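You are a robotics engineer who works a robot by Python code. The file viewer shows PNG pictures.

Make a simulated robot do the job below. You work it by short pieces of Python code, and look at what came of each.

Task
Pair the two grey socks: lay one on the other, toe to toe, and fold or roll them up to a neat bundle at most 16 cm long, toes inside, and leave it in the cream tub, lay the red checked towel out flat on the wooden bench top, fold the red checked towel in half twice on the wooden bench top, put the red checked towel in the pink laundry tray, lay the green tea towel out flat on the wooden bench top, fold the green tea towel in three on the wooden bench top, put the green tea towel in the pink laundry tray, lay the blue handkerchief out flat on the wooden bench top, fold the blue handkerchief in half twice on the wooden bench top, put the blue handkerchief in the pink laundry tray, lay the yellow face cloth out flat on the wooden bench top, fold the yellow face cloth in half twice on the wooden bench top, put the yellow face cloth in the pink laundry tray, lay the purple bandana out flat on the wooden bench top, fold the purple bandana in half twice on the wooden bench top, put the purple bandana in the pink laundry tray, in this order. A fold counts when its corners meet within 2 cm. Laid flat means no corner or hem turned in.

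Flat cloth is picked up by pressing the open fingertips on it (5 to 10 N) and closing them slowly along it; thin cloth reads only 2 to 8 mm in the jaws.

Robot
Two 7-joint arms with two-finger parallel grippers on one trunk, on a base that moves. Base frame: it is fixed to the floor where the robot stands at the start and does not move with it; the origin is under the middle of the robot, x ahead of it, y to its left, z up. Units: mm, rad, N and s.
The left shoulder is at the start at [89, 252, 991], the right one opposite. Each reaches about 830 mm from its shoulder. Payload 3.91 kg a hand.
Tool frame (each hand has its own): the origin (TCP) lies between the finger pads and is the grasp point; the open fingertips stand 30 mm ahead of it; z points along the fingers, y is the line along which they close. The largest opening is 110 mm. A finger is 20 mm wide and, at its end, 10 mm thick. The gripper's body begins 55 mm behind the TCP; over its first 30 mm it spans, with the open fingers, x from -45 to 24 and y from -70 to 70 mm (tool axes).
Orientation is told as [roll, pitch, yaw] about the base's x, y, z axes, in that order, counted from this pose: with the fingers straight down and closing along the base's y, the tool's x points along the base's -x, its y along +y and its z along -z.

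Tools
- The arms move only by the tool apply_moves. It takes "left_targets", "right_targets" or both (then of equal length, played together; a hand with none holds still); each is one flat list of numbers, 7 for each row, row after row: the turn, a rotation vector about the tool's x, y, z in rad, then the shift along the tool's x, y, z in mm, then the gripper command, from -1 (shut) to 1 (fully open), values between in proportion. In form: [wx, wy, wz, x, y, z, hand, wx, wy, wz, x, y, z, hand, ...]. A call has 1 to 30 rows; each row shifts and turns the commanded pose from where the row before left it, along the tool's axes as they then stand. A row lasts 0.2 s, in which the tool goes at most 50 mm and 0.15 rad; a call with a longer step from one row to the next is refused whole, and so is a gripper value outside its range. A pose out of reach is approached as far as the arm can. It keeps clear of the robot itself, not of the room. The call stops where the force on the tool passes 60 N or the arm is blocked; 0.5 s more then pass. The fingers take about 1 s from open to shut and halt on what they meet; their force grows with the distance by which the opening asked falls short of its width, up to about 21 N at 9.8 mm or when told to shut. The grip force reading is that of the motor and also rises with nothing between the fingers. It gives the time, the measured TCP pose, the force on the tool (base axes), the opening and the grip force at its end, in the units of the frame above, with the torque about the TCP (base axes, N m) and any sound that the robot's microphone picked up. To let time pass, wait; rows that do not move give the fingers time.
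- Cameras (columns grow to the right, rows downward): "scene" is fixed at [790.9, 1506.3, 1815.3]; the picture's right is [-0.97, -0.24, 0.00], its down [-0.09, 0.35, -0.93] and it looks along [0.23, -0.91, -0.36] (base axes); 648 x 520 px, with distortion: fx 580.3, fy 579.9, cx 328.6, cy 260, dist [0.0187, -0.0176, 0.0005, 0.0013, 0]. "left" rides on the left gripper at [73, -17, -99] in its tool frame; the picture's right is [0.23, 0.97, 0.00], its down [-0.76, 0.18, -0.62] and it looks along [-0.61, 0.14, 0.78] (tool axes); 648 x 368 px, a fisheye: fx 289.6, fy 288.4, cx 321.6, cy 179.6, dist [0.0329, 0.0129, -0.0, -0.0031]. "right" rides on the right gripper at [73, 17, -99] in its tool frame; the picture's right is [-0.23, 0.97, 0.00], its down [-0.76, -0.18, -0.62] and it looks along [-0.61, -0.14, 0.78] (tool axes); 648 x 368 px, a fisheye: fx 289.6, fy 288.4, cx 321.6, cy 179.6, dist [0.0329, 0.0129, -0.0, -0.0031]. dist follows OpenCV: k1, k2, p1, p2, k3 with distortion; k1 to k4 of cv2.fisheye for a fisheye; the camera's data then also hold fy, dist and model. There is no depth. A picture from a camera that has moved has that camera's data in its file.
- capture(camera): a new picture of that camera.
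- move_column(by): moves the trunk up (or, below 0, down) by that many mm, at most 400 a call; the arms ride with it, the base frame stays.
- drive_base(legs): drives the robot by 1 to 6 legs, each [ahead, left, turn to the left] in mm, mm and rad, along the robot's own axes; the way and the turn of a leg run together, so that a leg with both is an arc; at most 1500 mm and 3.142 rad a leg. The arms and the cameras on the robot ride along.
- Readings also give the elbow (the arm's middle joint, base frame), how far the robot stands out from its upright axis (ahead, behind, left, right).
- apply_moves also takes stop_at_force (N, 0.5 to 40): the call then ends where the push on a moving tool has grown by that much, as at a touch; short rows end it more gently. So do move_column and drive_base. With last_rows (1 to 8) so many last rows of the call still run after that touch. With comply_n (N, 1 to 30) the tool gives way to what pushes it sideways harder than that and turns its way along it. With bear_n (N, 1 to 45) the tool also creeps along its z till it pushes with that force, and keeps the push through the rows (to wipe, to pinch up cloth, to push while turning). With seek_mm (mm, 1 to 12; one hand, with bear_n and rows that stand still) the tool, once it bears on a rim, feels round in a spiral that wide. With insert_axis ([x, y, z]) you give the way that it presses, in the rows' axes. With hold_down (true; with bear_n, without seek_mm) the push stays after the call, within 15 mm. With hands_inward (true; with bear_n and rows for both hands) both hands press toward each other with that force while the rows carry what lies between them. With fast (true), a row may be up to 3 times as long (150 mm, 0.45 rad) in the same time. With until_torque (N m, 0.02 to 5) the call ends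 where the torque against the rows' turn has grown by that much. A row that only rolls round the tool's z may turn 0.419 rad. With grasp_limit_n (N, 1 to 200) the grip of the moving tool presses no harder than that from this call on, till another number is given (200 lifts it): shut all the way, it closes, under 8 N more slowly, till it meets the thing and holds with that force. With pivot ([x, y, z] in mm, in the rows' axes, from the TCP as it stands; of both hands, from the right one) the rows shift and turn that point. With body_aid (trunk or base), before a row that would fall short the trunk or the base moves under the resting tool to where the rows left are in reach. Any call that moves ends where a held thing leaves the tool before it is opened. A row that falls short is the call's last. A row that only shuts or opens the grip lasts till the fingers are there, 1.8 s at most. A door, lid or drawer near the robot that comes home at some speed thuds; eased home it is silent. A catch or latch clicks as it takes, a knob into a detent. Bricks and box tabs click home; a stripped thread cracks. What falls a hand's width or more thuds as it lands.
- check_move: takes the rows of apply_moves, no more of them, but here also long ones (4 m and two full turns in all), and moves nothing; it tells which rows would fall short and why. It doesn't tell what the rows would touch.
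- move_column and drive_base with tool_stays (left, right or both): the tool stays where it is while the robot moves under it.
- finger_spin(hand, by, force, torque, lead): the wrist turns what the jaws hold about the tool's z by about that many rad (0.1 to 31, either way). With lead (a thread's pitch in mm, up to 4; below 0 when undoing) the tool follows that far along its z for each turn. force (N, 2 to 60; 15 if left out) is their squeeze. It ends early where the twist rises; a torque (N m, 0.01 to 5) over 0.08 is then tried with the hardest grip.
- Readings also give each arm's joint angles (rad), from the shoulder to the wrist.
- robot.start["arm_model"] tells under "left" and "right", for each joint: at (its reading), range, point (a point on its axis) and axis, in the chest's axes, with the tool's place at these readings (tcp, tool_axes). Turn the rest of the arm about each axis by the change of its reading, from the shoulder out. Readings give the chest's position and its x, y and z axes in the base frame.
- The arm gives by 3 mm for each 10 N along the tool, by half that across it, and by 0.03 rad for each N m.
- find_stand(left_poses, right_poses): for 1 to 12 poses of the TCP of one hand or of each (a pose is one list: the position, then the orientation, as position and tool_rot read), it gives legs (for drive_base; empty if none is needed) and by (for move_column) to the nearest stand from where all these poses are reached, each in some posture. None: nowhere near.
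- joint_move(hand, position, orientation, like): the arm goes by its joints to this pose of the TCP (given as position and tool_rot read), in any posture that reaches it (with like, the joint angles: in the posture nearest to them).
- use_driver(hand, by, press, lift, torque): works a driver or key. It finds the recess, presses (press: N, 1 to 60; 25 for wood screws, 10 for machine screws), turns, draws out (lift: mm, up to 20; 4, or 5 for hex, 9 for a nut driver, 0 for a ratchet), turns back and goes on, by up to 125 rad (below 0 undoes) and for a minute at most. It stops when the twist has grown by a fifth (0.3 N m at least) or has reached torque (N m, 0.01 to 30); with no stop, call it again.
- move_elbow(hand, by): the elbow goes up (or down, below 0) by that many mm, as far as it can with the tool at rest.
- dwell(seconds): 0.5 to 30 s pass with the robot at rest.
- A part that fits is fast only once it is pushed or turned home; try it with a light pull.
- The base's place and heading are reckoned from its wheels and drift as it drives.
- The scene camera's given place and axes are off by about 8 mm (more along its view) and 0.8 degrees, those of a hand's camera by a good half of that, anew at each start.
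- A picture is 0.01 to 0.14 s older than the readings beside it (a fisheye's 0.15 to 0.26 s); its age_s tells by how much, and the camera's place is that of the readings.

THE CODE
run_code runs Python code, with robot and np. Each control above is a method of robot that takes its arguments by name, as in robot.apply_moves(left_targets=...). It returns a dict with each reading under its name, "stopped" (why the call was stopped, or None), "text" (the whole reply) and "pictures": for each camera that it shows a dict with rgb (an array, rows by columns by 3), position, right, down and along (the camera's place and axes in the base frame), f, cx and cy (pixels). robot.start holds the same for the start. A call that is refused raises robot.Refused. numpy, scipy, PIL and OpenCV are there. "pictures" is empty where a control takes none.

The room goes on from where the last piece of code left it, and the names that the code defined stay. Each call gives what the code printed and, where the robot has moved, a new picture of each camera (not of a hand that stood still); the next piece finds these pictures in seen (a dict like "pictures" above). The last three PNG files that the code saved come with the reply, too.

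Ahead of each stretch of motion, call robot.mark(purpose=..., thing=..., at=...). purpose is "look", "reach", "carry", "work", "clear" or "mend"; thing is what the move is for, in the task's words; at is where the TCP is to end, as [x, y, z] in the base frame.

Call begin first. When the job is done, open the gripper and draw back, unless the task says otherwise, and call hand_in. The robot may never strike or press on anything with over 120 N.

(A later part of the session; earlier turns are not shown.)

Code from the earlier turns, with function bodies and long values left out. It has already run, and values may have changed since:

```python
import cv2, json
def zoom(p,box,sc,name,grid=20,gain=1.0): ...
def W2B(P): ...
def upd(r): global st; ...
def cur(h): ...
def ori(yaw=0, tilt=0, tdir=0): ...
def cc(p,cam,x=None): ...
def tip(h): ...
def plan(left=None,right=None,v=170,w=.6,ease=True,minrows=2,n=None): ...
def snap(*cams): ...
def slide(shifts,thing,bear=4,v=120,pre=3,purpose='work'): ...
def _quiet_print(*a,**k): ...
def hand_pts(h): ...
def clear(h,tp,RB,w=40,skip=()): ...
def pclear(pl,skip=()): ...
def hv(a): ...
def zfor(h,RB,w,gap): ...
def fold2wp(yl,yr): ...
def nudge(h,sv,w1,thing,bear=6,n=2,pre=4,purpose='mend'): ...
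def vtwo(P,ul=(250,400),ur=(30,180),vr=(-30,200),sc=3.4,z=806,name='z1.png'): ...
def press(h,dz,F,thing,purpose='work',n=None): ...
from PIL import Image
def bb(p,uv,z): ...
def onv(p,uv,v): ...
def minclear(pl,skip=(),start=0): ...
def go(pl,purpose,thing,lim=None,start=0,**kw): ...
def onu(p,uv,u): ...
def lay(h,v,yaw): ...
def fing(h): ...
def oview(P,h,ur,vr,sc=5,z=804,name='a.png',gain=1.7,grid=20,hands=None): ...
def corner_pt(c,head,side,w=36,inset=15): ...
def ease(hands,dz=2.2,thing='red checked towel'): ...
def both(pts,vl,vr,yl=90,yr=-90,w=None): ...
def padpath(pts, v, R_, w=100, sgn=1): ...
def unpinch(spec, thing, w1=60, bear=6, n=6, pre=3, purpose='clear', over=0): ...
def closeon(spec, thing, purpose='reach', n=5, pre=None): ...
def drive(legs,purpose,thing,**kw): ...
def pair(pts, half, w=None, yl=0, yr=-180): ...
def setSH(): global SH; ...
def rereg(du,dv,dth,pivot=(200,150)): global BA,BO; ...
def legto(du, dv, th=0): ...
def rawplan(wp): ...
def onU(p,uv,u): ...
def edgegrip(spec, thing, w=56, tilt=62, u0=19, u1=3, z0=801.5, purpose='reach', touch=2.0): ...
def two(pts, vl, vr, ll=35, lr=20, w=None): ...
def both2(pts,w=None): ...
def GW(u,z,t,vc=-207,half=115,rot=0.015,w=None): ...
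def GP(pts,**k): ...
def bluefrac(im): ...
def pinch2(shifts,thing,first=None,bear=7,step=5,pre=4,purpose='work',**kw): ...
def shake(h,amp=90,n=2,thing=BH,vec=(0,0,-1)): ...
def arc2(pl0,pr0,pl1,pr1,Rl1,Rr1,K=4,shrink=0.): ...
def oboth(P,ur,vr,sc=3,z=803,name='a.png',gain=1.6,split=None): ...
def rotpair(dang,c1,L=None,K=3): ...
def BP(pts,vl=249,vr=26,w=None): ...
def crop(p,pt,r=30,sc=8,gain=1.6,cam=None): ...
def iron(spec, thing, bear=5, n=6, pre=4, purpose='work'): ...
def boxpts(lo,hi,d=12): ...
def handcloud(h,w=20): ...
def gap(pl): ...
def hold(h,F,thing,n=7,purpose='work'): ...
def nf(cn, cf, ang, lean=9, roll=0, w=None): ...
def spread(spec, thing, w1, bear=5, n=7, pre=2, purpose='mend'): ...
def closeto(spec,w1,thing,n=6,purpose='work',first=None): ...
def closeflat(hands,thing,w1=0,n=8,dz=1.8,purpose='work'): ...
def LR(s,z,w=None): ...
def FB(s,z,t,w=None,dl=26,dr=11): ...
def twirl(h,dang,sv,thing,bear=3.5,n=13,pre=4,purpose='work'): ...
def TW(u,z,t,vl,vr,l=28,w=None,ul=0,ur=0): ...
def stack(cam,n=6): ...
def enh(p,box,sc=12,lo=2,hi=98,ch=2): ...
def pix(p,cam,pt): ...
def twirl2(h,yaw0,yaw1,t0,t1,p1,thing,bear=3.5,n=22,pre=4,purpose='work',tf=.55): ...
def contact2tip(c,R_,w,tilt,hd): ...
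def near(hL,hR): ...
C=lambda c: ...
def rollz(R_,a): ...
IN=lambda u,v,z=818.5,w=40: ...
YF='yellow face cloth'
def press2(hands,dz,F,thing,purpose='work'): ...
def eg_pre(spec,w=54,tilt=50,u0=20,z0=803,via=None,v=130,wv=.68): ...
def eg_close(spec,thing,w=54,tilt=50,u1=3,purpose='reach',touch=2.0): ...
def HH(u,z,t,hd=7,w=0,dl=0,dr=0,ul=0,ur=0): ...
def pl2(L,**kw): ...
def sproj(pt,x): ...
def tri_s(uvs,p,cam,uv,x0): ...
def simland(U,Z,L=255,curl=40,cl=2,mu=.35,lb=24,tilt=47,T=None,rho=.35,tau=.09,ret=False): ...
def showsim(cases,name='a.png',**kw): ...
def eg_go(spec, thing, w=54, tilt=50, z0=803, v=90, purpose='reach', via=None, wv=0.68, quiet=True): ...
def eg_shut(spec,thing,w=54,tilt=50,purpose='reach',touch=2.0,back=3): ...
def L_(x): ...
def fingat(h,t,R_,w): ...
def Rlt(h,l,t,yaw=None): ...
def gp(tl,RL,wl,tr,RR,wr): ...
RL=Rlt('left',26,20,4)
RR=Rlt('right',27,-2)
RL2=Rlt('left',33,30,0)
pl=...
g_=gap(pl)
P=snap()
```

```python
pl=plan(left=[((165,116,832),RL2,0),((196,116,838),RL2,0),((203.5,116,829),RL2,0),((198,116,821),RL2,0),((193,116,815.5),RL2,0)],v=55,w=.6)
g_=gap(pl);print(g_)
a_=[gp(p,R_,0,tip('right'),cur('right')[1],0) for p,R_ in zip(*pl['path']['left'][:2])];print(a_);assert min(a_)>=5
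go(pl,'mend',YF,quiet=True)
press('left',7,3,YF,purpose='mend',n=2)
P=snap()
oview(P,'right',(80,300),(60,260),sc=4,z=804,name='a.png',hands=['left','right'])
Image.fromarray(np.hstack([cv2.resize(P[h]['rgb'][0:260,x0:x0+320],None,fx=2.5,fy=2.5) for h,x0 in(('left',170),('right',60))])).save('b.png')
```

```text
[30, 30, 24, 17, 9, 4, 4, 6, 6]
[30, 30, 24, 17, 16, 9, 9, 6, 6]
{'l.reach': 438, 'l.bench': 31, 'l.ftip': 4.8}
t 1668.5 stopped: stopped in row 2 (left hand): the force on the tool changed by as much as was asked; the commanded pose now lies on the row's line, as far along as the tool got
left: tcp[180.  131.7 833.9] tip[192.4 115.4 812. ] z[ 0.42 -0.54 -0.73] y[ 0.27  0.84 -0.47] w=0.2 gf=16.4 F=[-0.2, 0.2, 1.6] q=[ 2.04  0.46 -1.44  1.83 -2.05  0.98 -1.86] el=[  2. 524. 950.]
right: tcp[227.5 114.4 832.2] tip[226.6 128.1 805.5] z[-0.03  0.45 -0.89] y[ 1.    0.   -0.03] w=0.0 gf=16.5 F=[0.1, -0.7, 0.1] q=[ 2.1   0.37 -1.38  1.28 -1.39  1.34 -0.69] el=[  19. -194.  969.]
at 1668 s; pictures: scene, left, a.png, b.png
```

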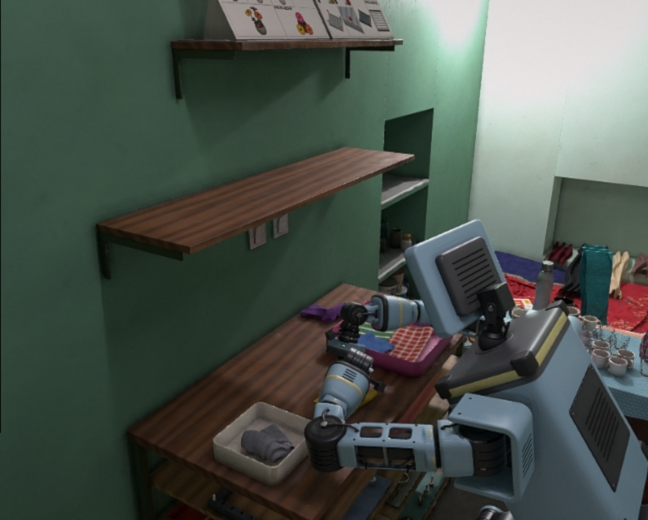

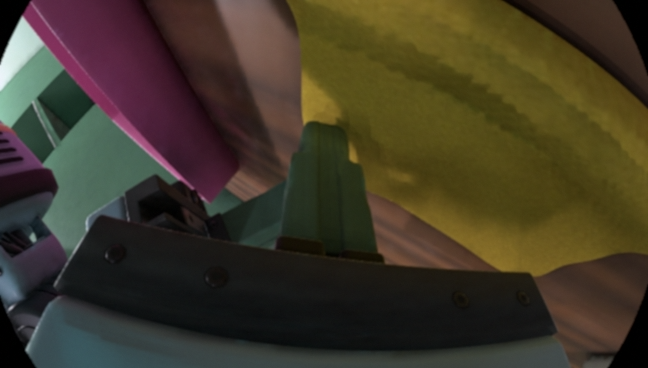

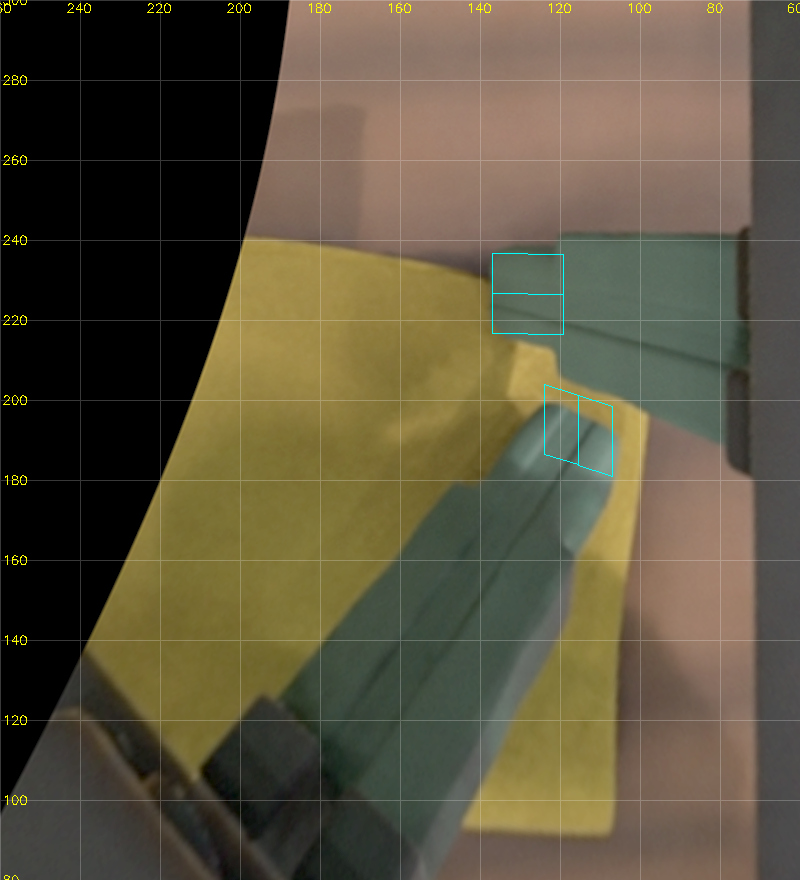

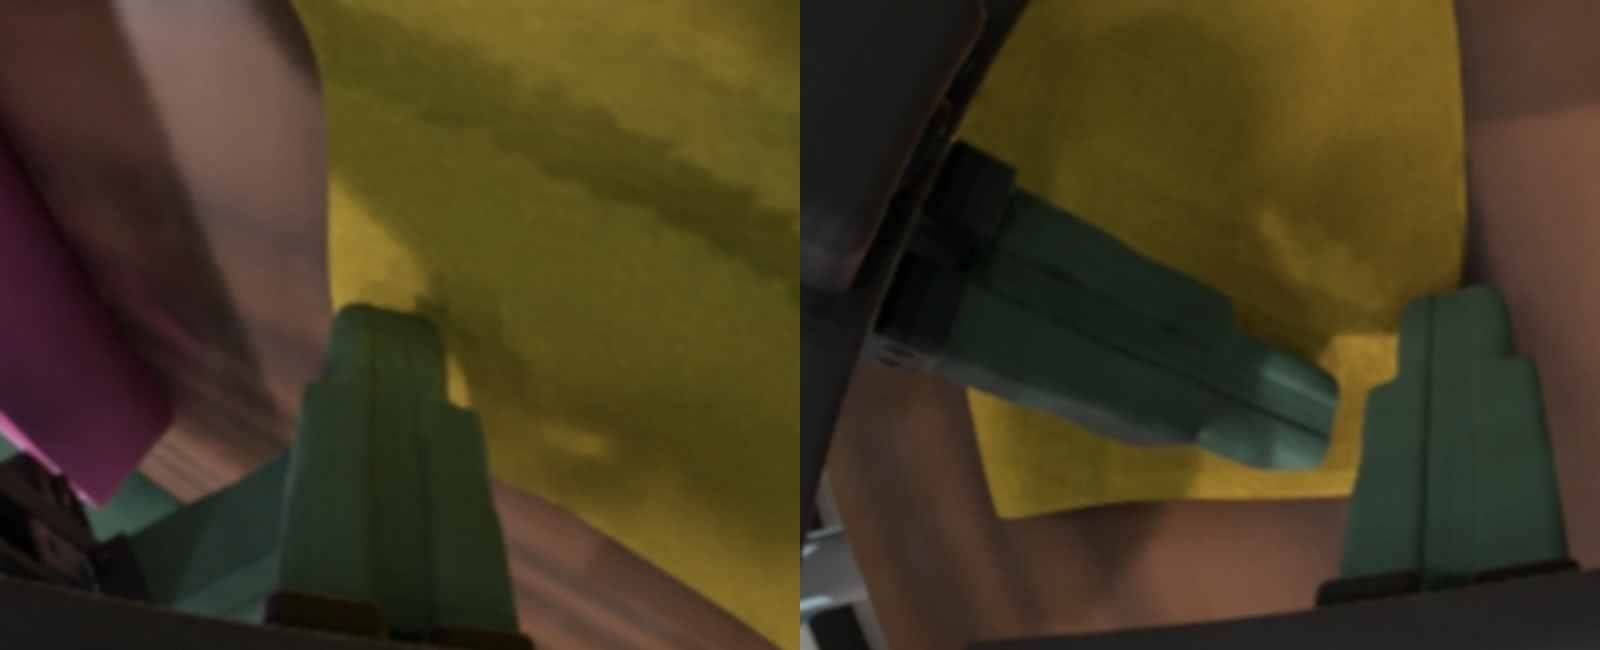

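```python
pl=plan(right=[((232,126,818),None,0),((252,110,850),Rlt('right',24,-4),0)],v=90,w=.6)
g_=gap(pl);print(g_)
go(pl,'clear',YF)
P=snap()
oview(P,'right',(80,300),(60,260),sc=4,z=804,name='a.png',hands=['left','right'])
Image.fromarray(np.hstack([cv2.resize(P[h]['rgb'][0:260,x0:x0+320],None,fx=2.5,fy=2.5) for h,x0 in(('left',230),('right',60))])).save('b.png')
```

```text
[5, 3, 3, 13, 18]
{'r.reach': 577, 'r.ftip': 4.1}
rows 5
t 1669.9 stopped: None
left: tcp[180.  131.6 833.9] tip[192.4 115.3 812. ] z[ 0.42 -0.54 -0.73] y[ 0.27  0.84 -0.47] w=0.2 gf=16.2 F=[0.3, 0.0, 0.4] q=[ 2.04  0.46 -1.44  1.83 -2.05  0.98 -1.86] el=[  2. 524. 950.]
right: tcp[253.2  98.1 876.9] tip[251.2 110.4 849.6] z[-0.06  0.41 -0.91] y[ 1.    0.   -0.07] w=0.0 gf=16.6 F=[0.1, -1.3, -0.1] q=[ 2.19  0.3  -1.36  1.07 -1.34  1.5  -0.77] el=[  27. -169.  999.]
at 1670 s; pictures: scene, right, a.png, b.png
```

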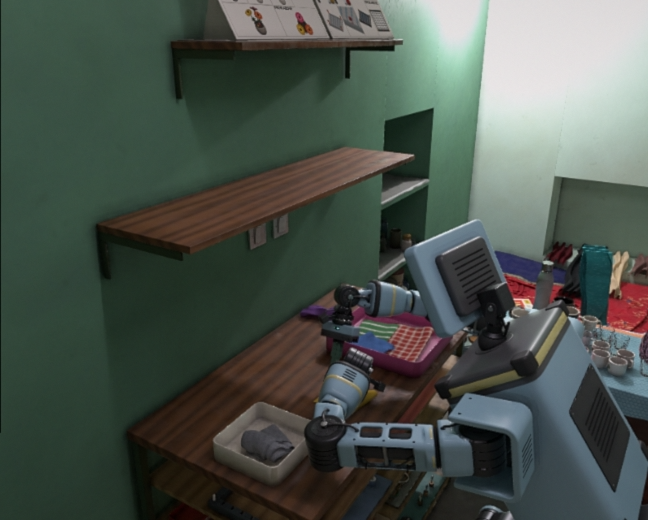

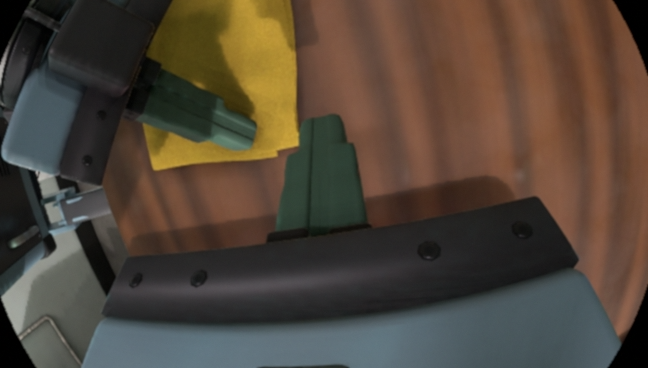

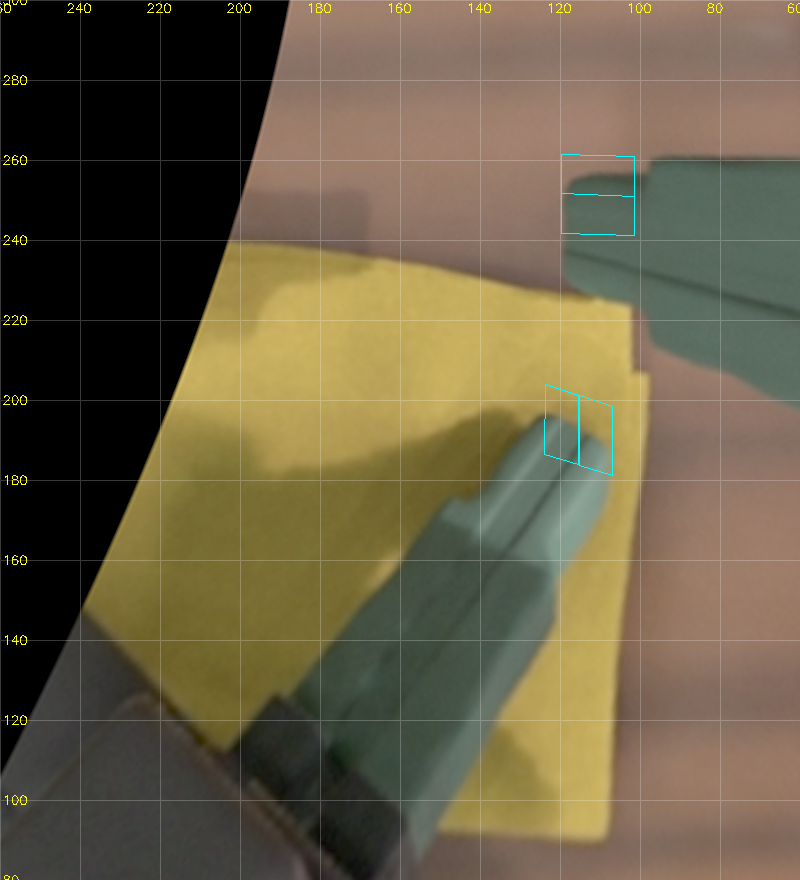

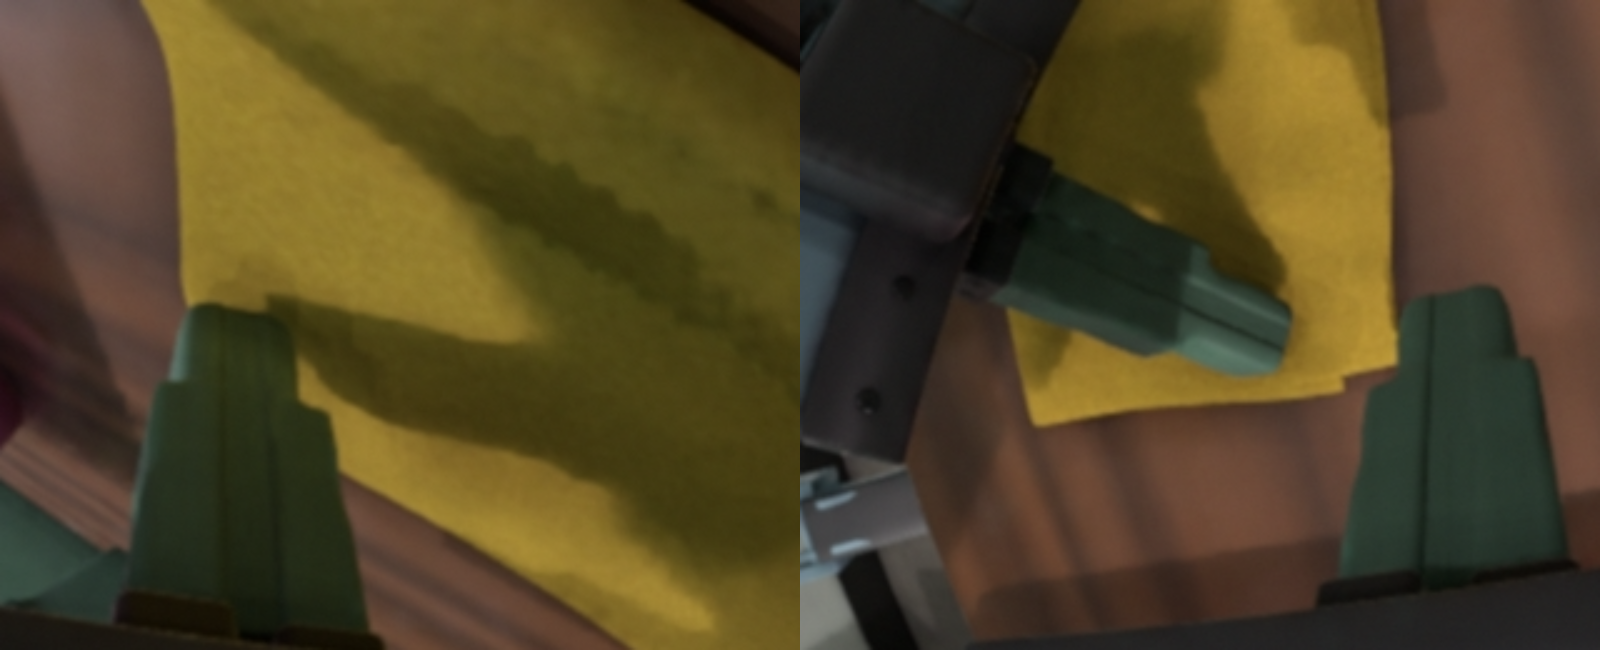

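```python
pl=plan(left=[((188,122,832),None,20),((172,178,872),ori(20,4,-60),80)],right=[((246,90,865),None,20),((190,10,895),ori(-90,20,60),44)],v=130,w=.68)
g_=gap(pl);print(g_);assert min(g_)>15
go(pl,'clear',YF)
upd(robot.dwell(seconds=1.0))
P=snap()
oview(P,'left',(60,280),(70,290),sc=4,z=805,name='a.png',hands=['left'])
oview(P,'right',(60,280),(70,290),sc=4,z=805,name='b.png',hands=['left'])
pS=stack('scene',6);pS['rgb']=pS['rgb'].astype(np.uint8);zoom(pS,(305,355,395,435),11,'c.png',gain=1.5,grid=10)
```

```text
[20, 35, 35, 36, 37, 44, 47, 43, 41]
{'l.reach': 516, 'l.bench': 34, 'l.ftip': 6.2, 'r.reach': 575, 'r.ftip': 48.4, 'r.trayL': 46}
rows 9
t 1672.4 stopped: None
left: tcp[169.8 178.5 901.5] tip[170.8 176.7 871.6] z[ 0.04 -0.06 -1.  ] y[-0.34  0.94 -0.07] w=79.8 gf=0.0 F=[-0.1, 0.4, -0.9] q=[ 2.3   0.26 -1.42  1.44 -1.51  1.68 -1.6 ] el=[  25.  461. 1033.]
right: tcp[187.1   1.6 925.4] tip[192.3  10.3 897.2] z[ 0.17  0.29 -0.94] y[ 0.98 -0.03  0.17] w=44.4 gf=0.1 F=[1.0, -0.5, 0.7] q=[ 2.26  0.7  -1.34  1.69 -1.48  1.48 -0.55] el=[ -28. -289. 1021.]
at 1673 s; pictures: scene, right, left, a.png, b.png, c.png
```

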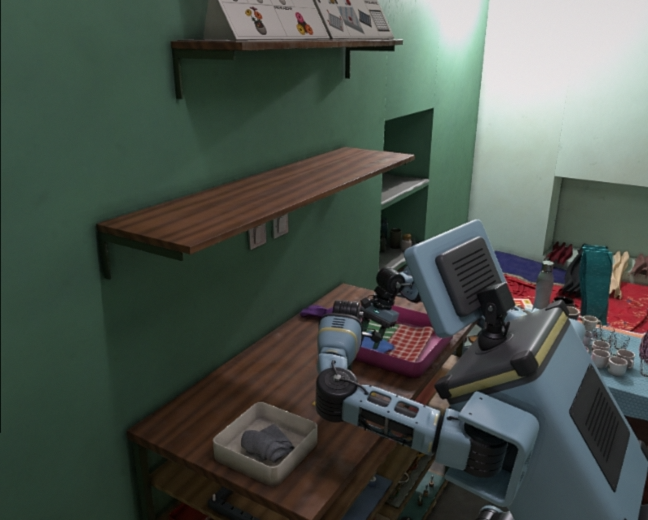

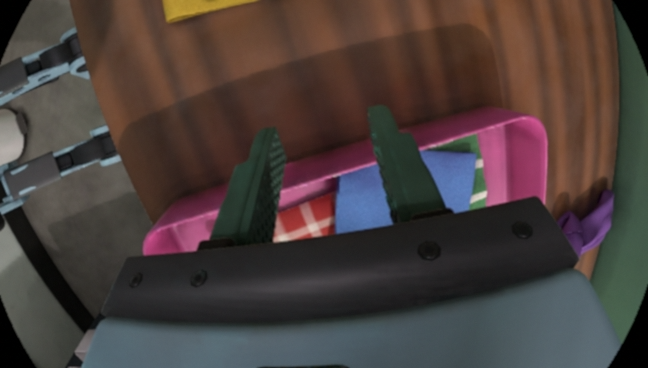

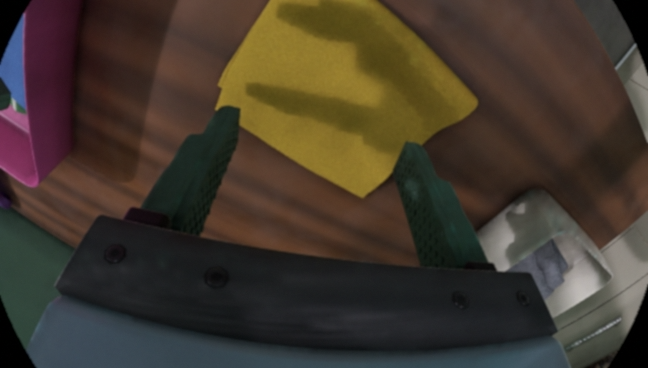

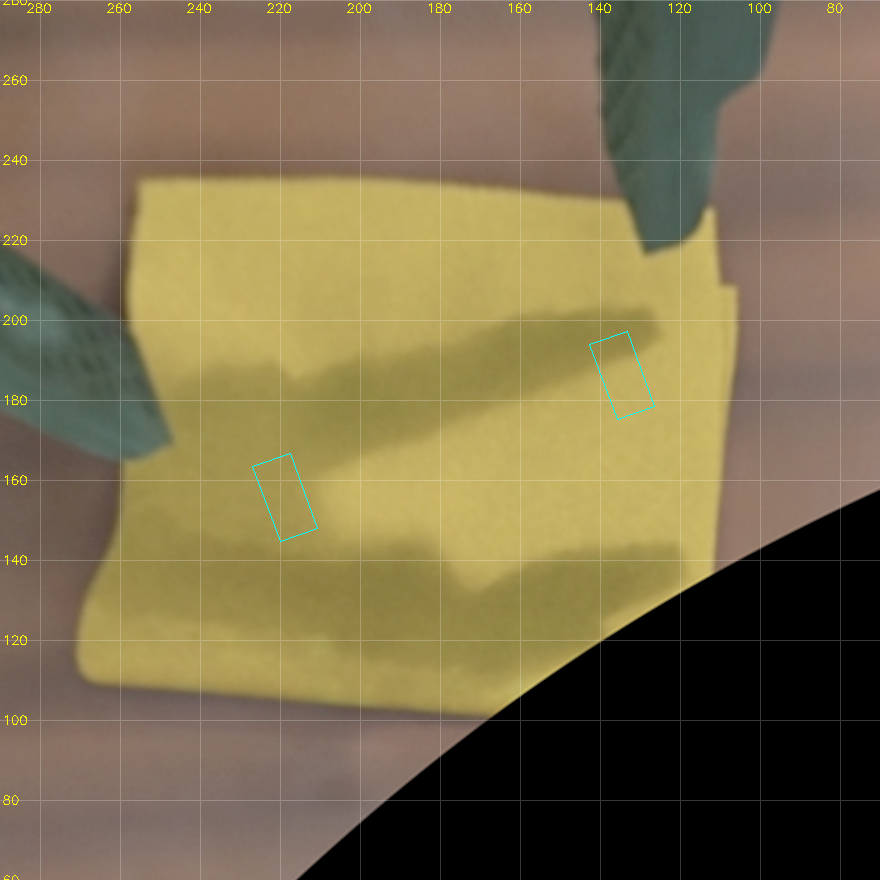

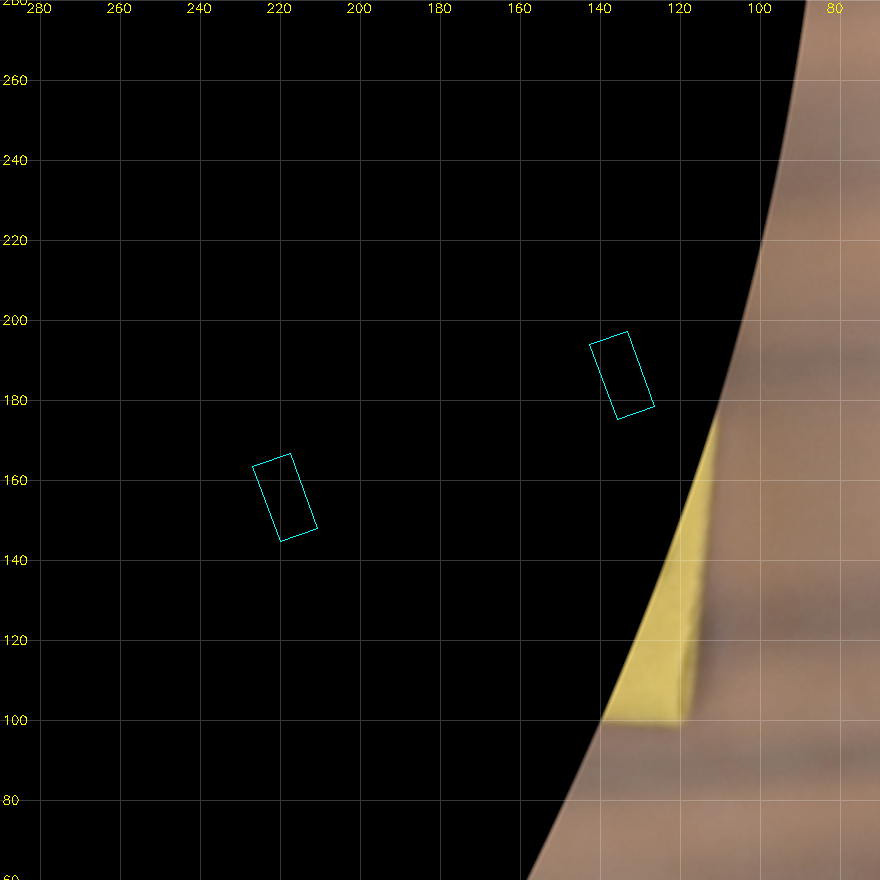

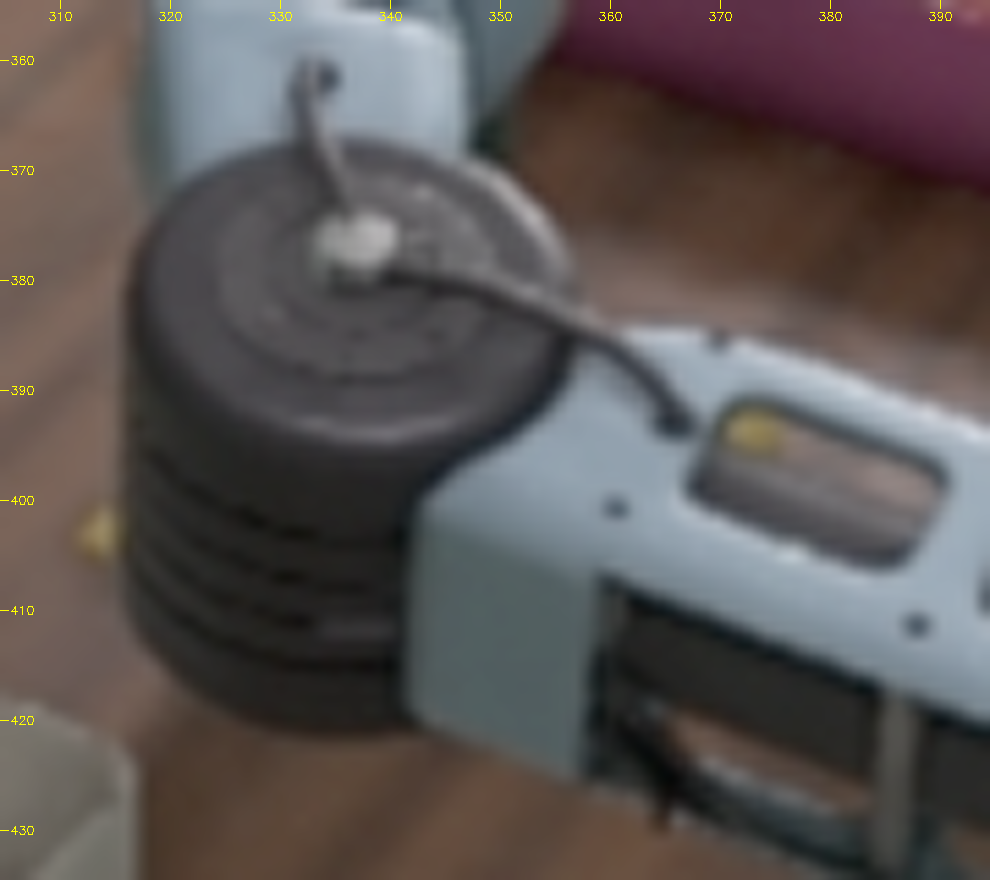

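```python
Rc=ori(-4,14,176)
pl=plan(left=[((140,185,848),ori(2,8,176),96),((122,188,830),Rc,96)],v=90,w=.6)
g_=gap(pl);print(g_);assert min(g_)>15
go(pl,'mend',YF)
P=snap('left')
Image.fromarray(cv2.resize(cv2.convertScaleAbs(P['left']['rgb'][0:260,100:560],alpha=1.5),None,fx=2.6,fy=2.6,interpolation=cv2.INTER_CUBIC)).save('a.png')
pc=cc(P['left'],'left');print(W2B(P['left']['position']).round())
```

```text
[41, 47, 52, 60, 67, 67]
{'l.reach': 522, 'l.ftip': 26.6}
rows 6
t 1675.1 stopped: None
left: tcp[129.6 187.  860.1] tip[122.6 187.6 831. ] z[-0.24  0.02 -0.97] y[0.07 1.   0.  ] w=96.4 gf=0.0 F=[0.0, -0.3, -0.6] q=[ 2.25  0.23 -1.5   1.4  -1.32  1.77 -2.01] el=[  27.  454. 1015.]
right: tcp[187.1   1.7 925.5] tip[192.3  10.4 897.3] z[ 0.17  0.29 -0.94] y[ 0.98 -0.03  0.17] w=44.4 gf=0.0 F=[0.0, -0.3, 0.7] q=[ 2.26  0.7  -1.34  1.69 -1.48  1.48 -0.55] el=[ -28. -289. 1021.]
[ 81. 174. 973.]
at 1675 s; pictures: scene, left, a.png
```

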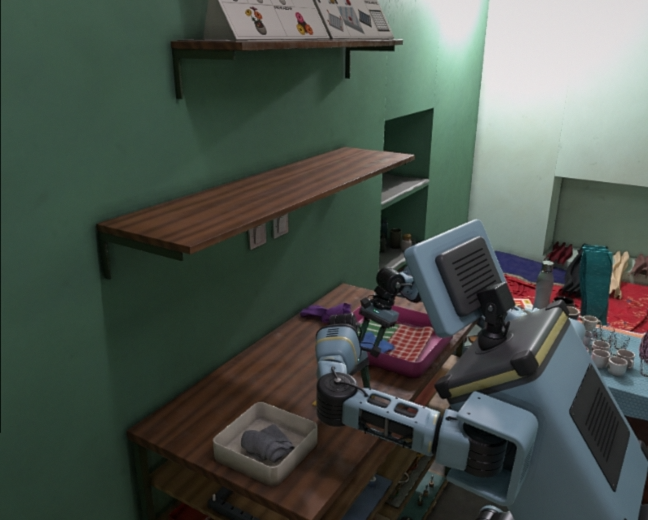

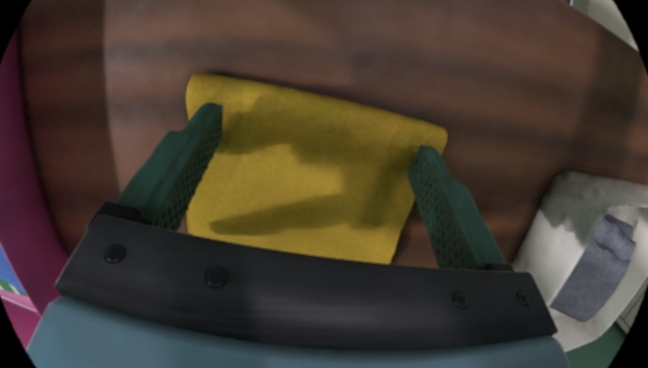

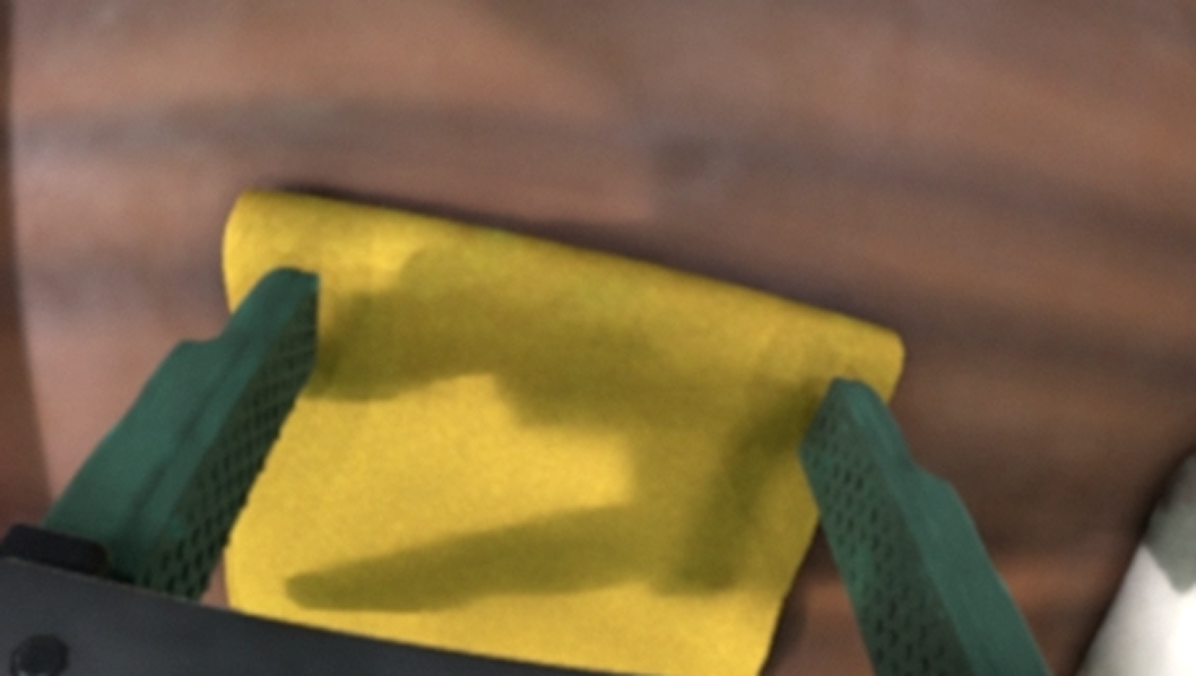

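```python
slide({'left':(-27,2,0)},YF,bear=2,v=24,pre=0,purpose='mend')
P=snap('left')
Image.fromarray(cv2.resize(cv2.convertScaleAbs(P['left']['rgb'][0:260,100:560],alpha=1.5),None,fx=2.6,fy=2.6,interpolation=cv2.INTER_CUBIC)).save('a.png')
oview(P,'left',(50,270),(70,290),sc=4,z=805,name='b.png',hands=['left'])
```

```text
t 1677.0 stopped: None
left: tcp[100.9 191.2 853.6] tip[ 93.9 191.8 824.5] z[-0.24  0.02 -0.97] y[0.06 1.   0.  ] w=96.4 gf=0.2 F=[0.0, 0.5, 0.1] q=[ 2.24  0.28 -1.5   1.54 -1.31  1.74 -1.92] el=[  24.  467. 1010.]
right: tcp[187.2   1.7 925.3] tip[192.4  10.4 897.1] z[ 0.17  0.29 -0.94] y[ 0.98 -0.03  0.17] w=44.4 gf=0.1 F=[0.5, 0.0, -0.2] q=[ 2.26  0.7  -1.34  1.69 -1.48  1.48 -0.55] el=[ -28. -289. 1021.]
at 1677 s; pictures: scene, left, a.png, b.png
```

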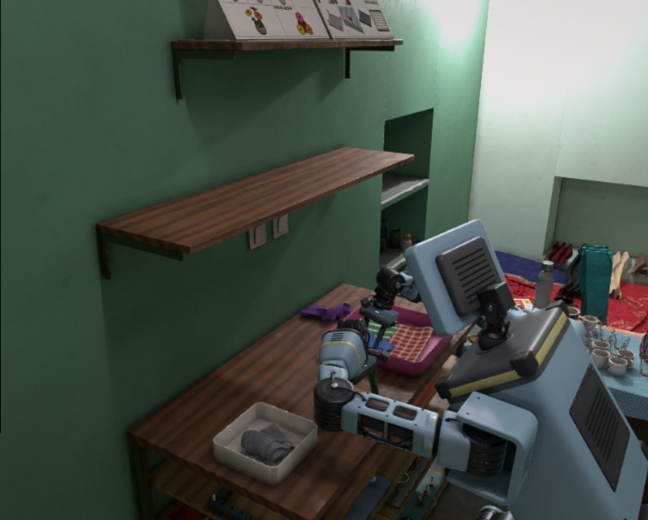

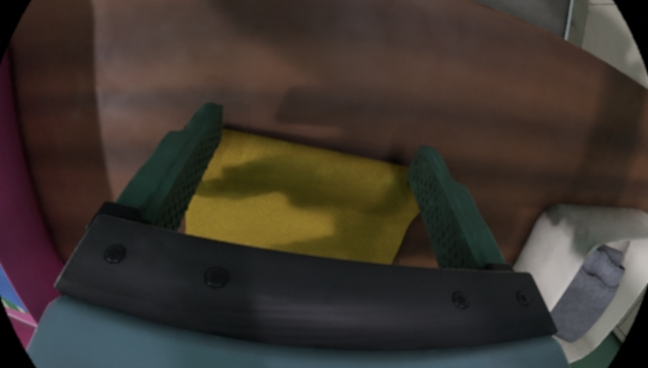

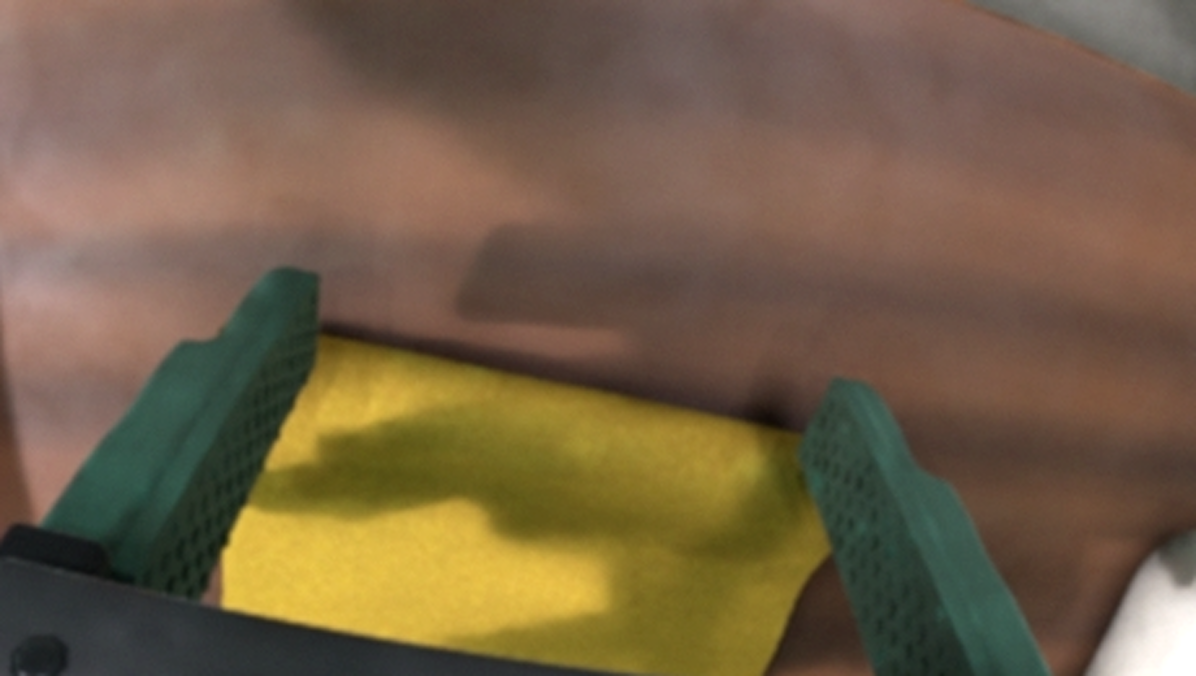

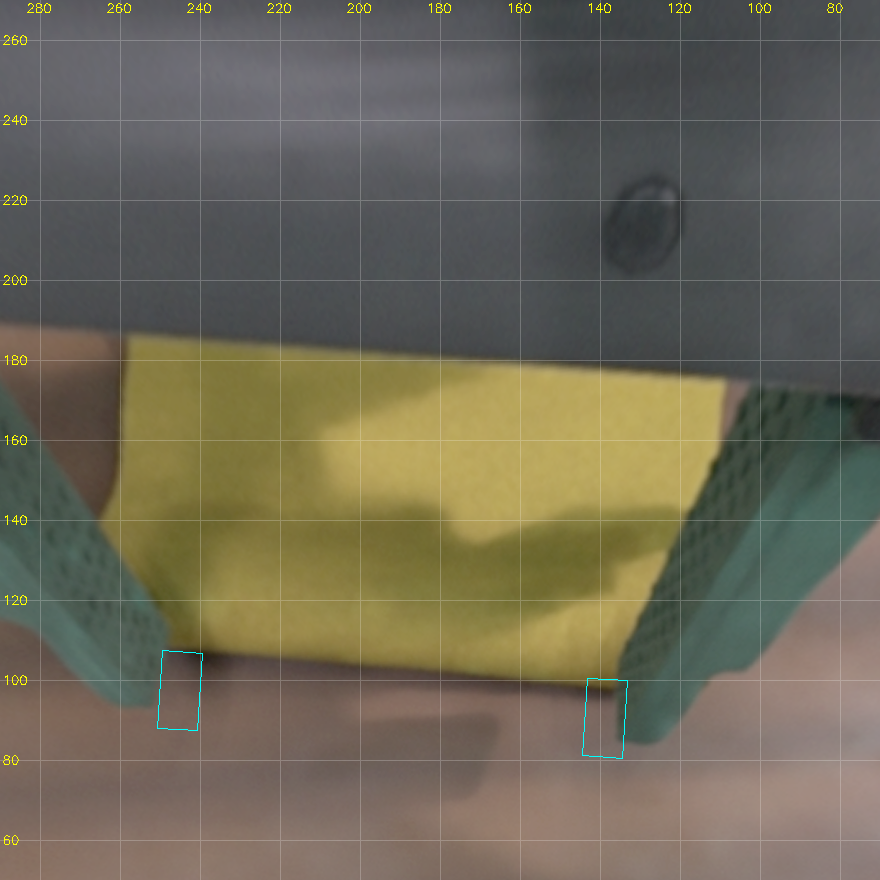

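```python
go(plan(left=[((110,189,829),Rc,96),((128,188,823.5),Rc,96)],v=80),'mend',YF,quiet=True)
pl=plan(left=[((112,189,817.5),Rc,96),((99,190,811),Rc,96),((95,190,807.5),Rc,96)],v=25,ease=False)
go(pl,'mend',YF,stop_at_force=10)
P=snap('left')
Image.fromarray(cv2.resize(cv2.convertScaleAbs(P['left']['rgb'][0:260,100:560],alpha=1.5),None,fx=2.6,fy=2.6,interpolation=cv2.INTER_CUBIC)).save('a.png')
oview(P,'left',(50,270),(70,290),sc=4,z=805,name='b.png',hands=['left'])
```

```text
{'l.reach': 527, 'l.ftip': 20.1}
{'l.reach': 523, 'l.ftip': 4.1}
rows 8
t 1680.7 stopped: None
left: tcp[102.9 188.7 837.4] tip[ 95.8 189.1 808.3] z[-0.24  0.02 -0.97] y[0.07 1.   0.  ] w=95.7 gf=0.4 F=[-0.3, 0.1, 2.2] q=[ 2.2   0.28 -1.5   1.54 -1.34  1.73 -1.93] el=[ 26. 465. 999.]
right: tcp[187.1   1.6 925.3] tip[192.3  10.3 897.1] z[ 0.17  0.29 -0.94] y[ 0.98 -0.03  0.17] w=44.4 gf=0.1 F=[-0.6, -0.2, 0.5] q=[ 2.26  0.7  -1.34  1.69 -1.48  1.48 -0.55] el=[ -28. -289. 1021.]
at 1681 s; pictures: scene, left, a.png, b.png
```

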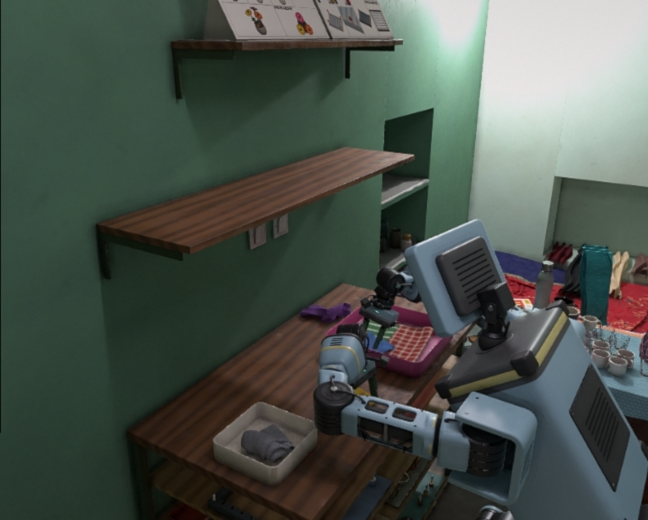

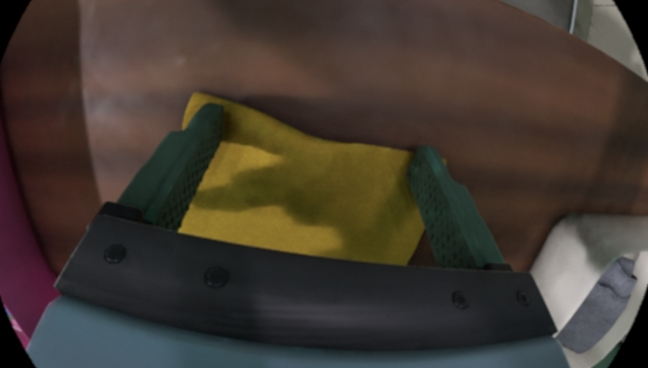

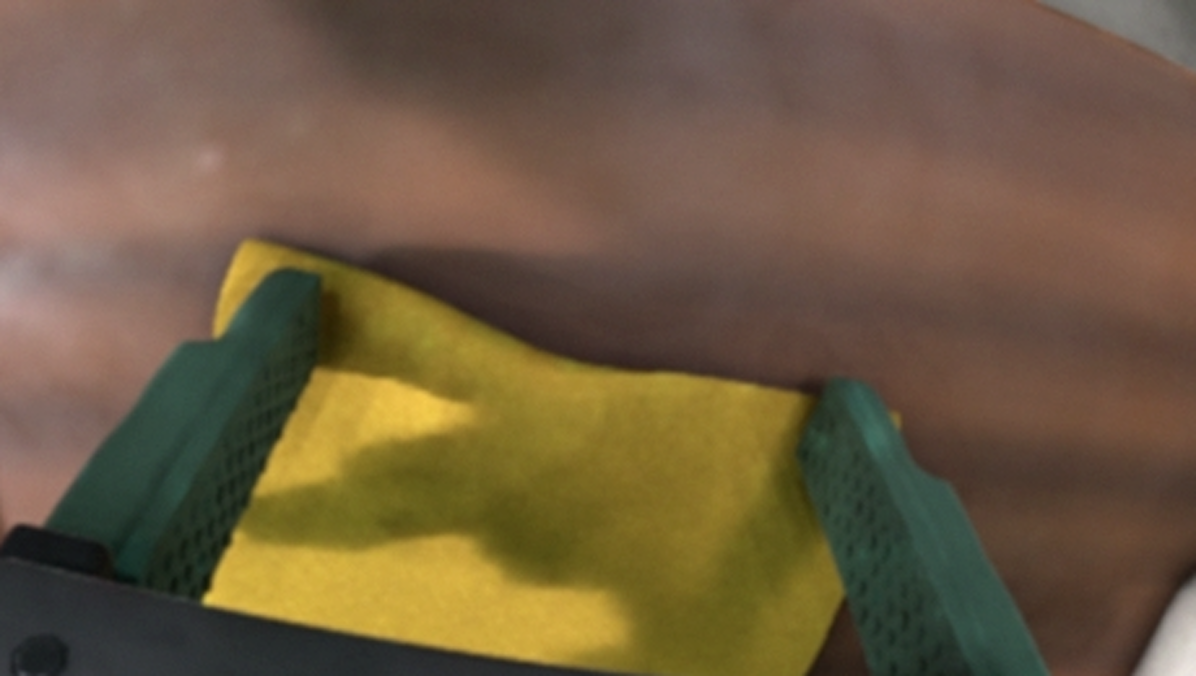

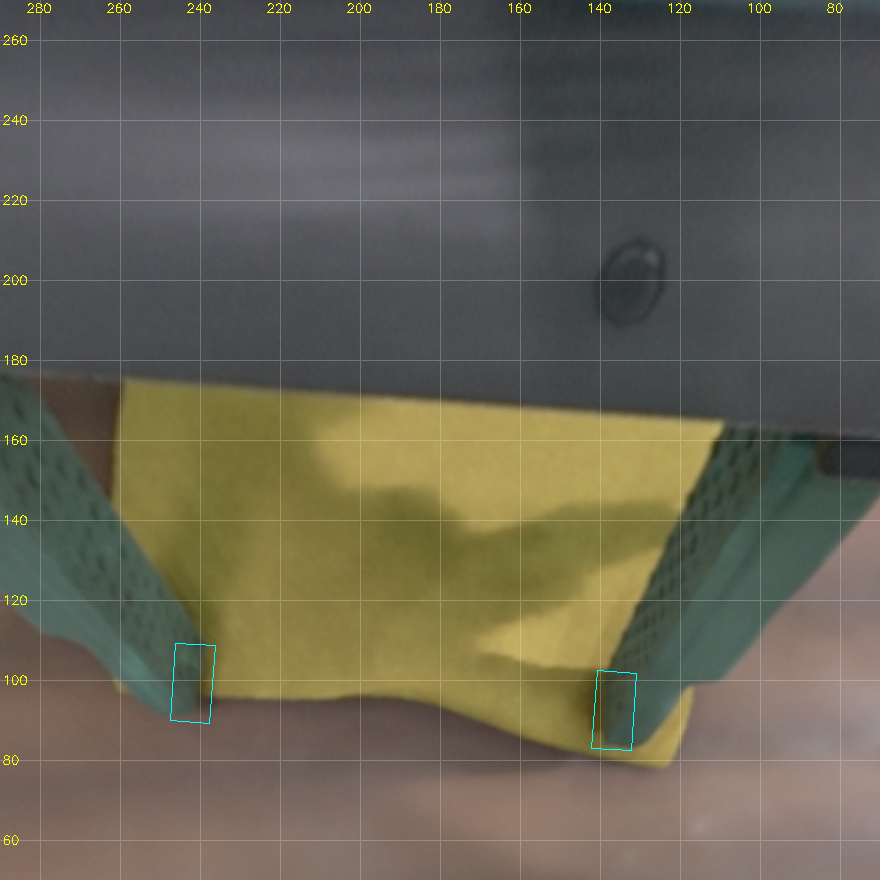

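```python
pl=plan(left=[((99,189,826),Rc,96),((168,186,868),ori(-2,4,176),96)],v=120,w=.6)
go(pl,'clear',YF)
upd(robot.dwell(seconds=.8))
P=snap('left')
Image.fromarray(cv2.resize(cv2.convertScaleAbs(P['left']['rgb'][0:260,100:560],alpha=1.5),None,fx=2.6,fy=2.6,interpolation=cv2.INTER_CUBIC)).save('a.png')
oview(P,'left',(50,270),(70,290),sc=4,z=805,name='b.png',hands=['left'])
```

```text
{'l.reach': 535, 'l.ftip': 11.9}
rows 6
t 1682.4 stopped: None
left: tcp[170.2 184.8 898. ] tip[167.9 184.8 868.1] z[-0.08  0.   -1.  ] y[ 0.04  1.   -0.  ] w=95.7 gf=0.0 F=[0.1, -0.8, -0.2] q=[ 2.32  0.21 -1.47  1.32 -1.42  1.76 -2.04] el=[  28.  446. 1038.]
right: tcp[187.2   1.7 925.3] tip[192.4  10.4 897.1] z[ 0.17  0.29 -0.94] y[ 0.98 -0.03  0.17] w=44.4 gf=0.1 F=[1.0, 0.1, -0.4] q=[ 2.26  0.7  -1.34  1.69 -1.48  1.48 -0.55] el=[ -28. -289. 1021.]
at 1683 s; pictures: scene, left, a.png, b.png
```

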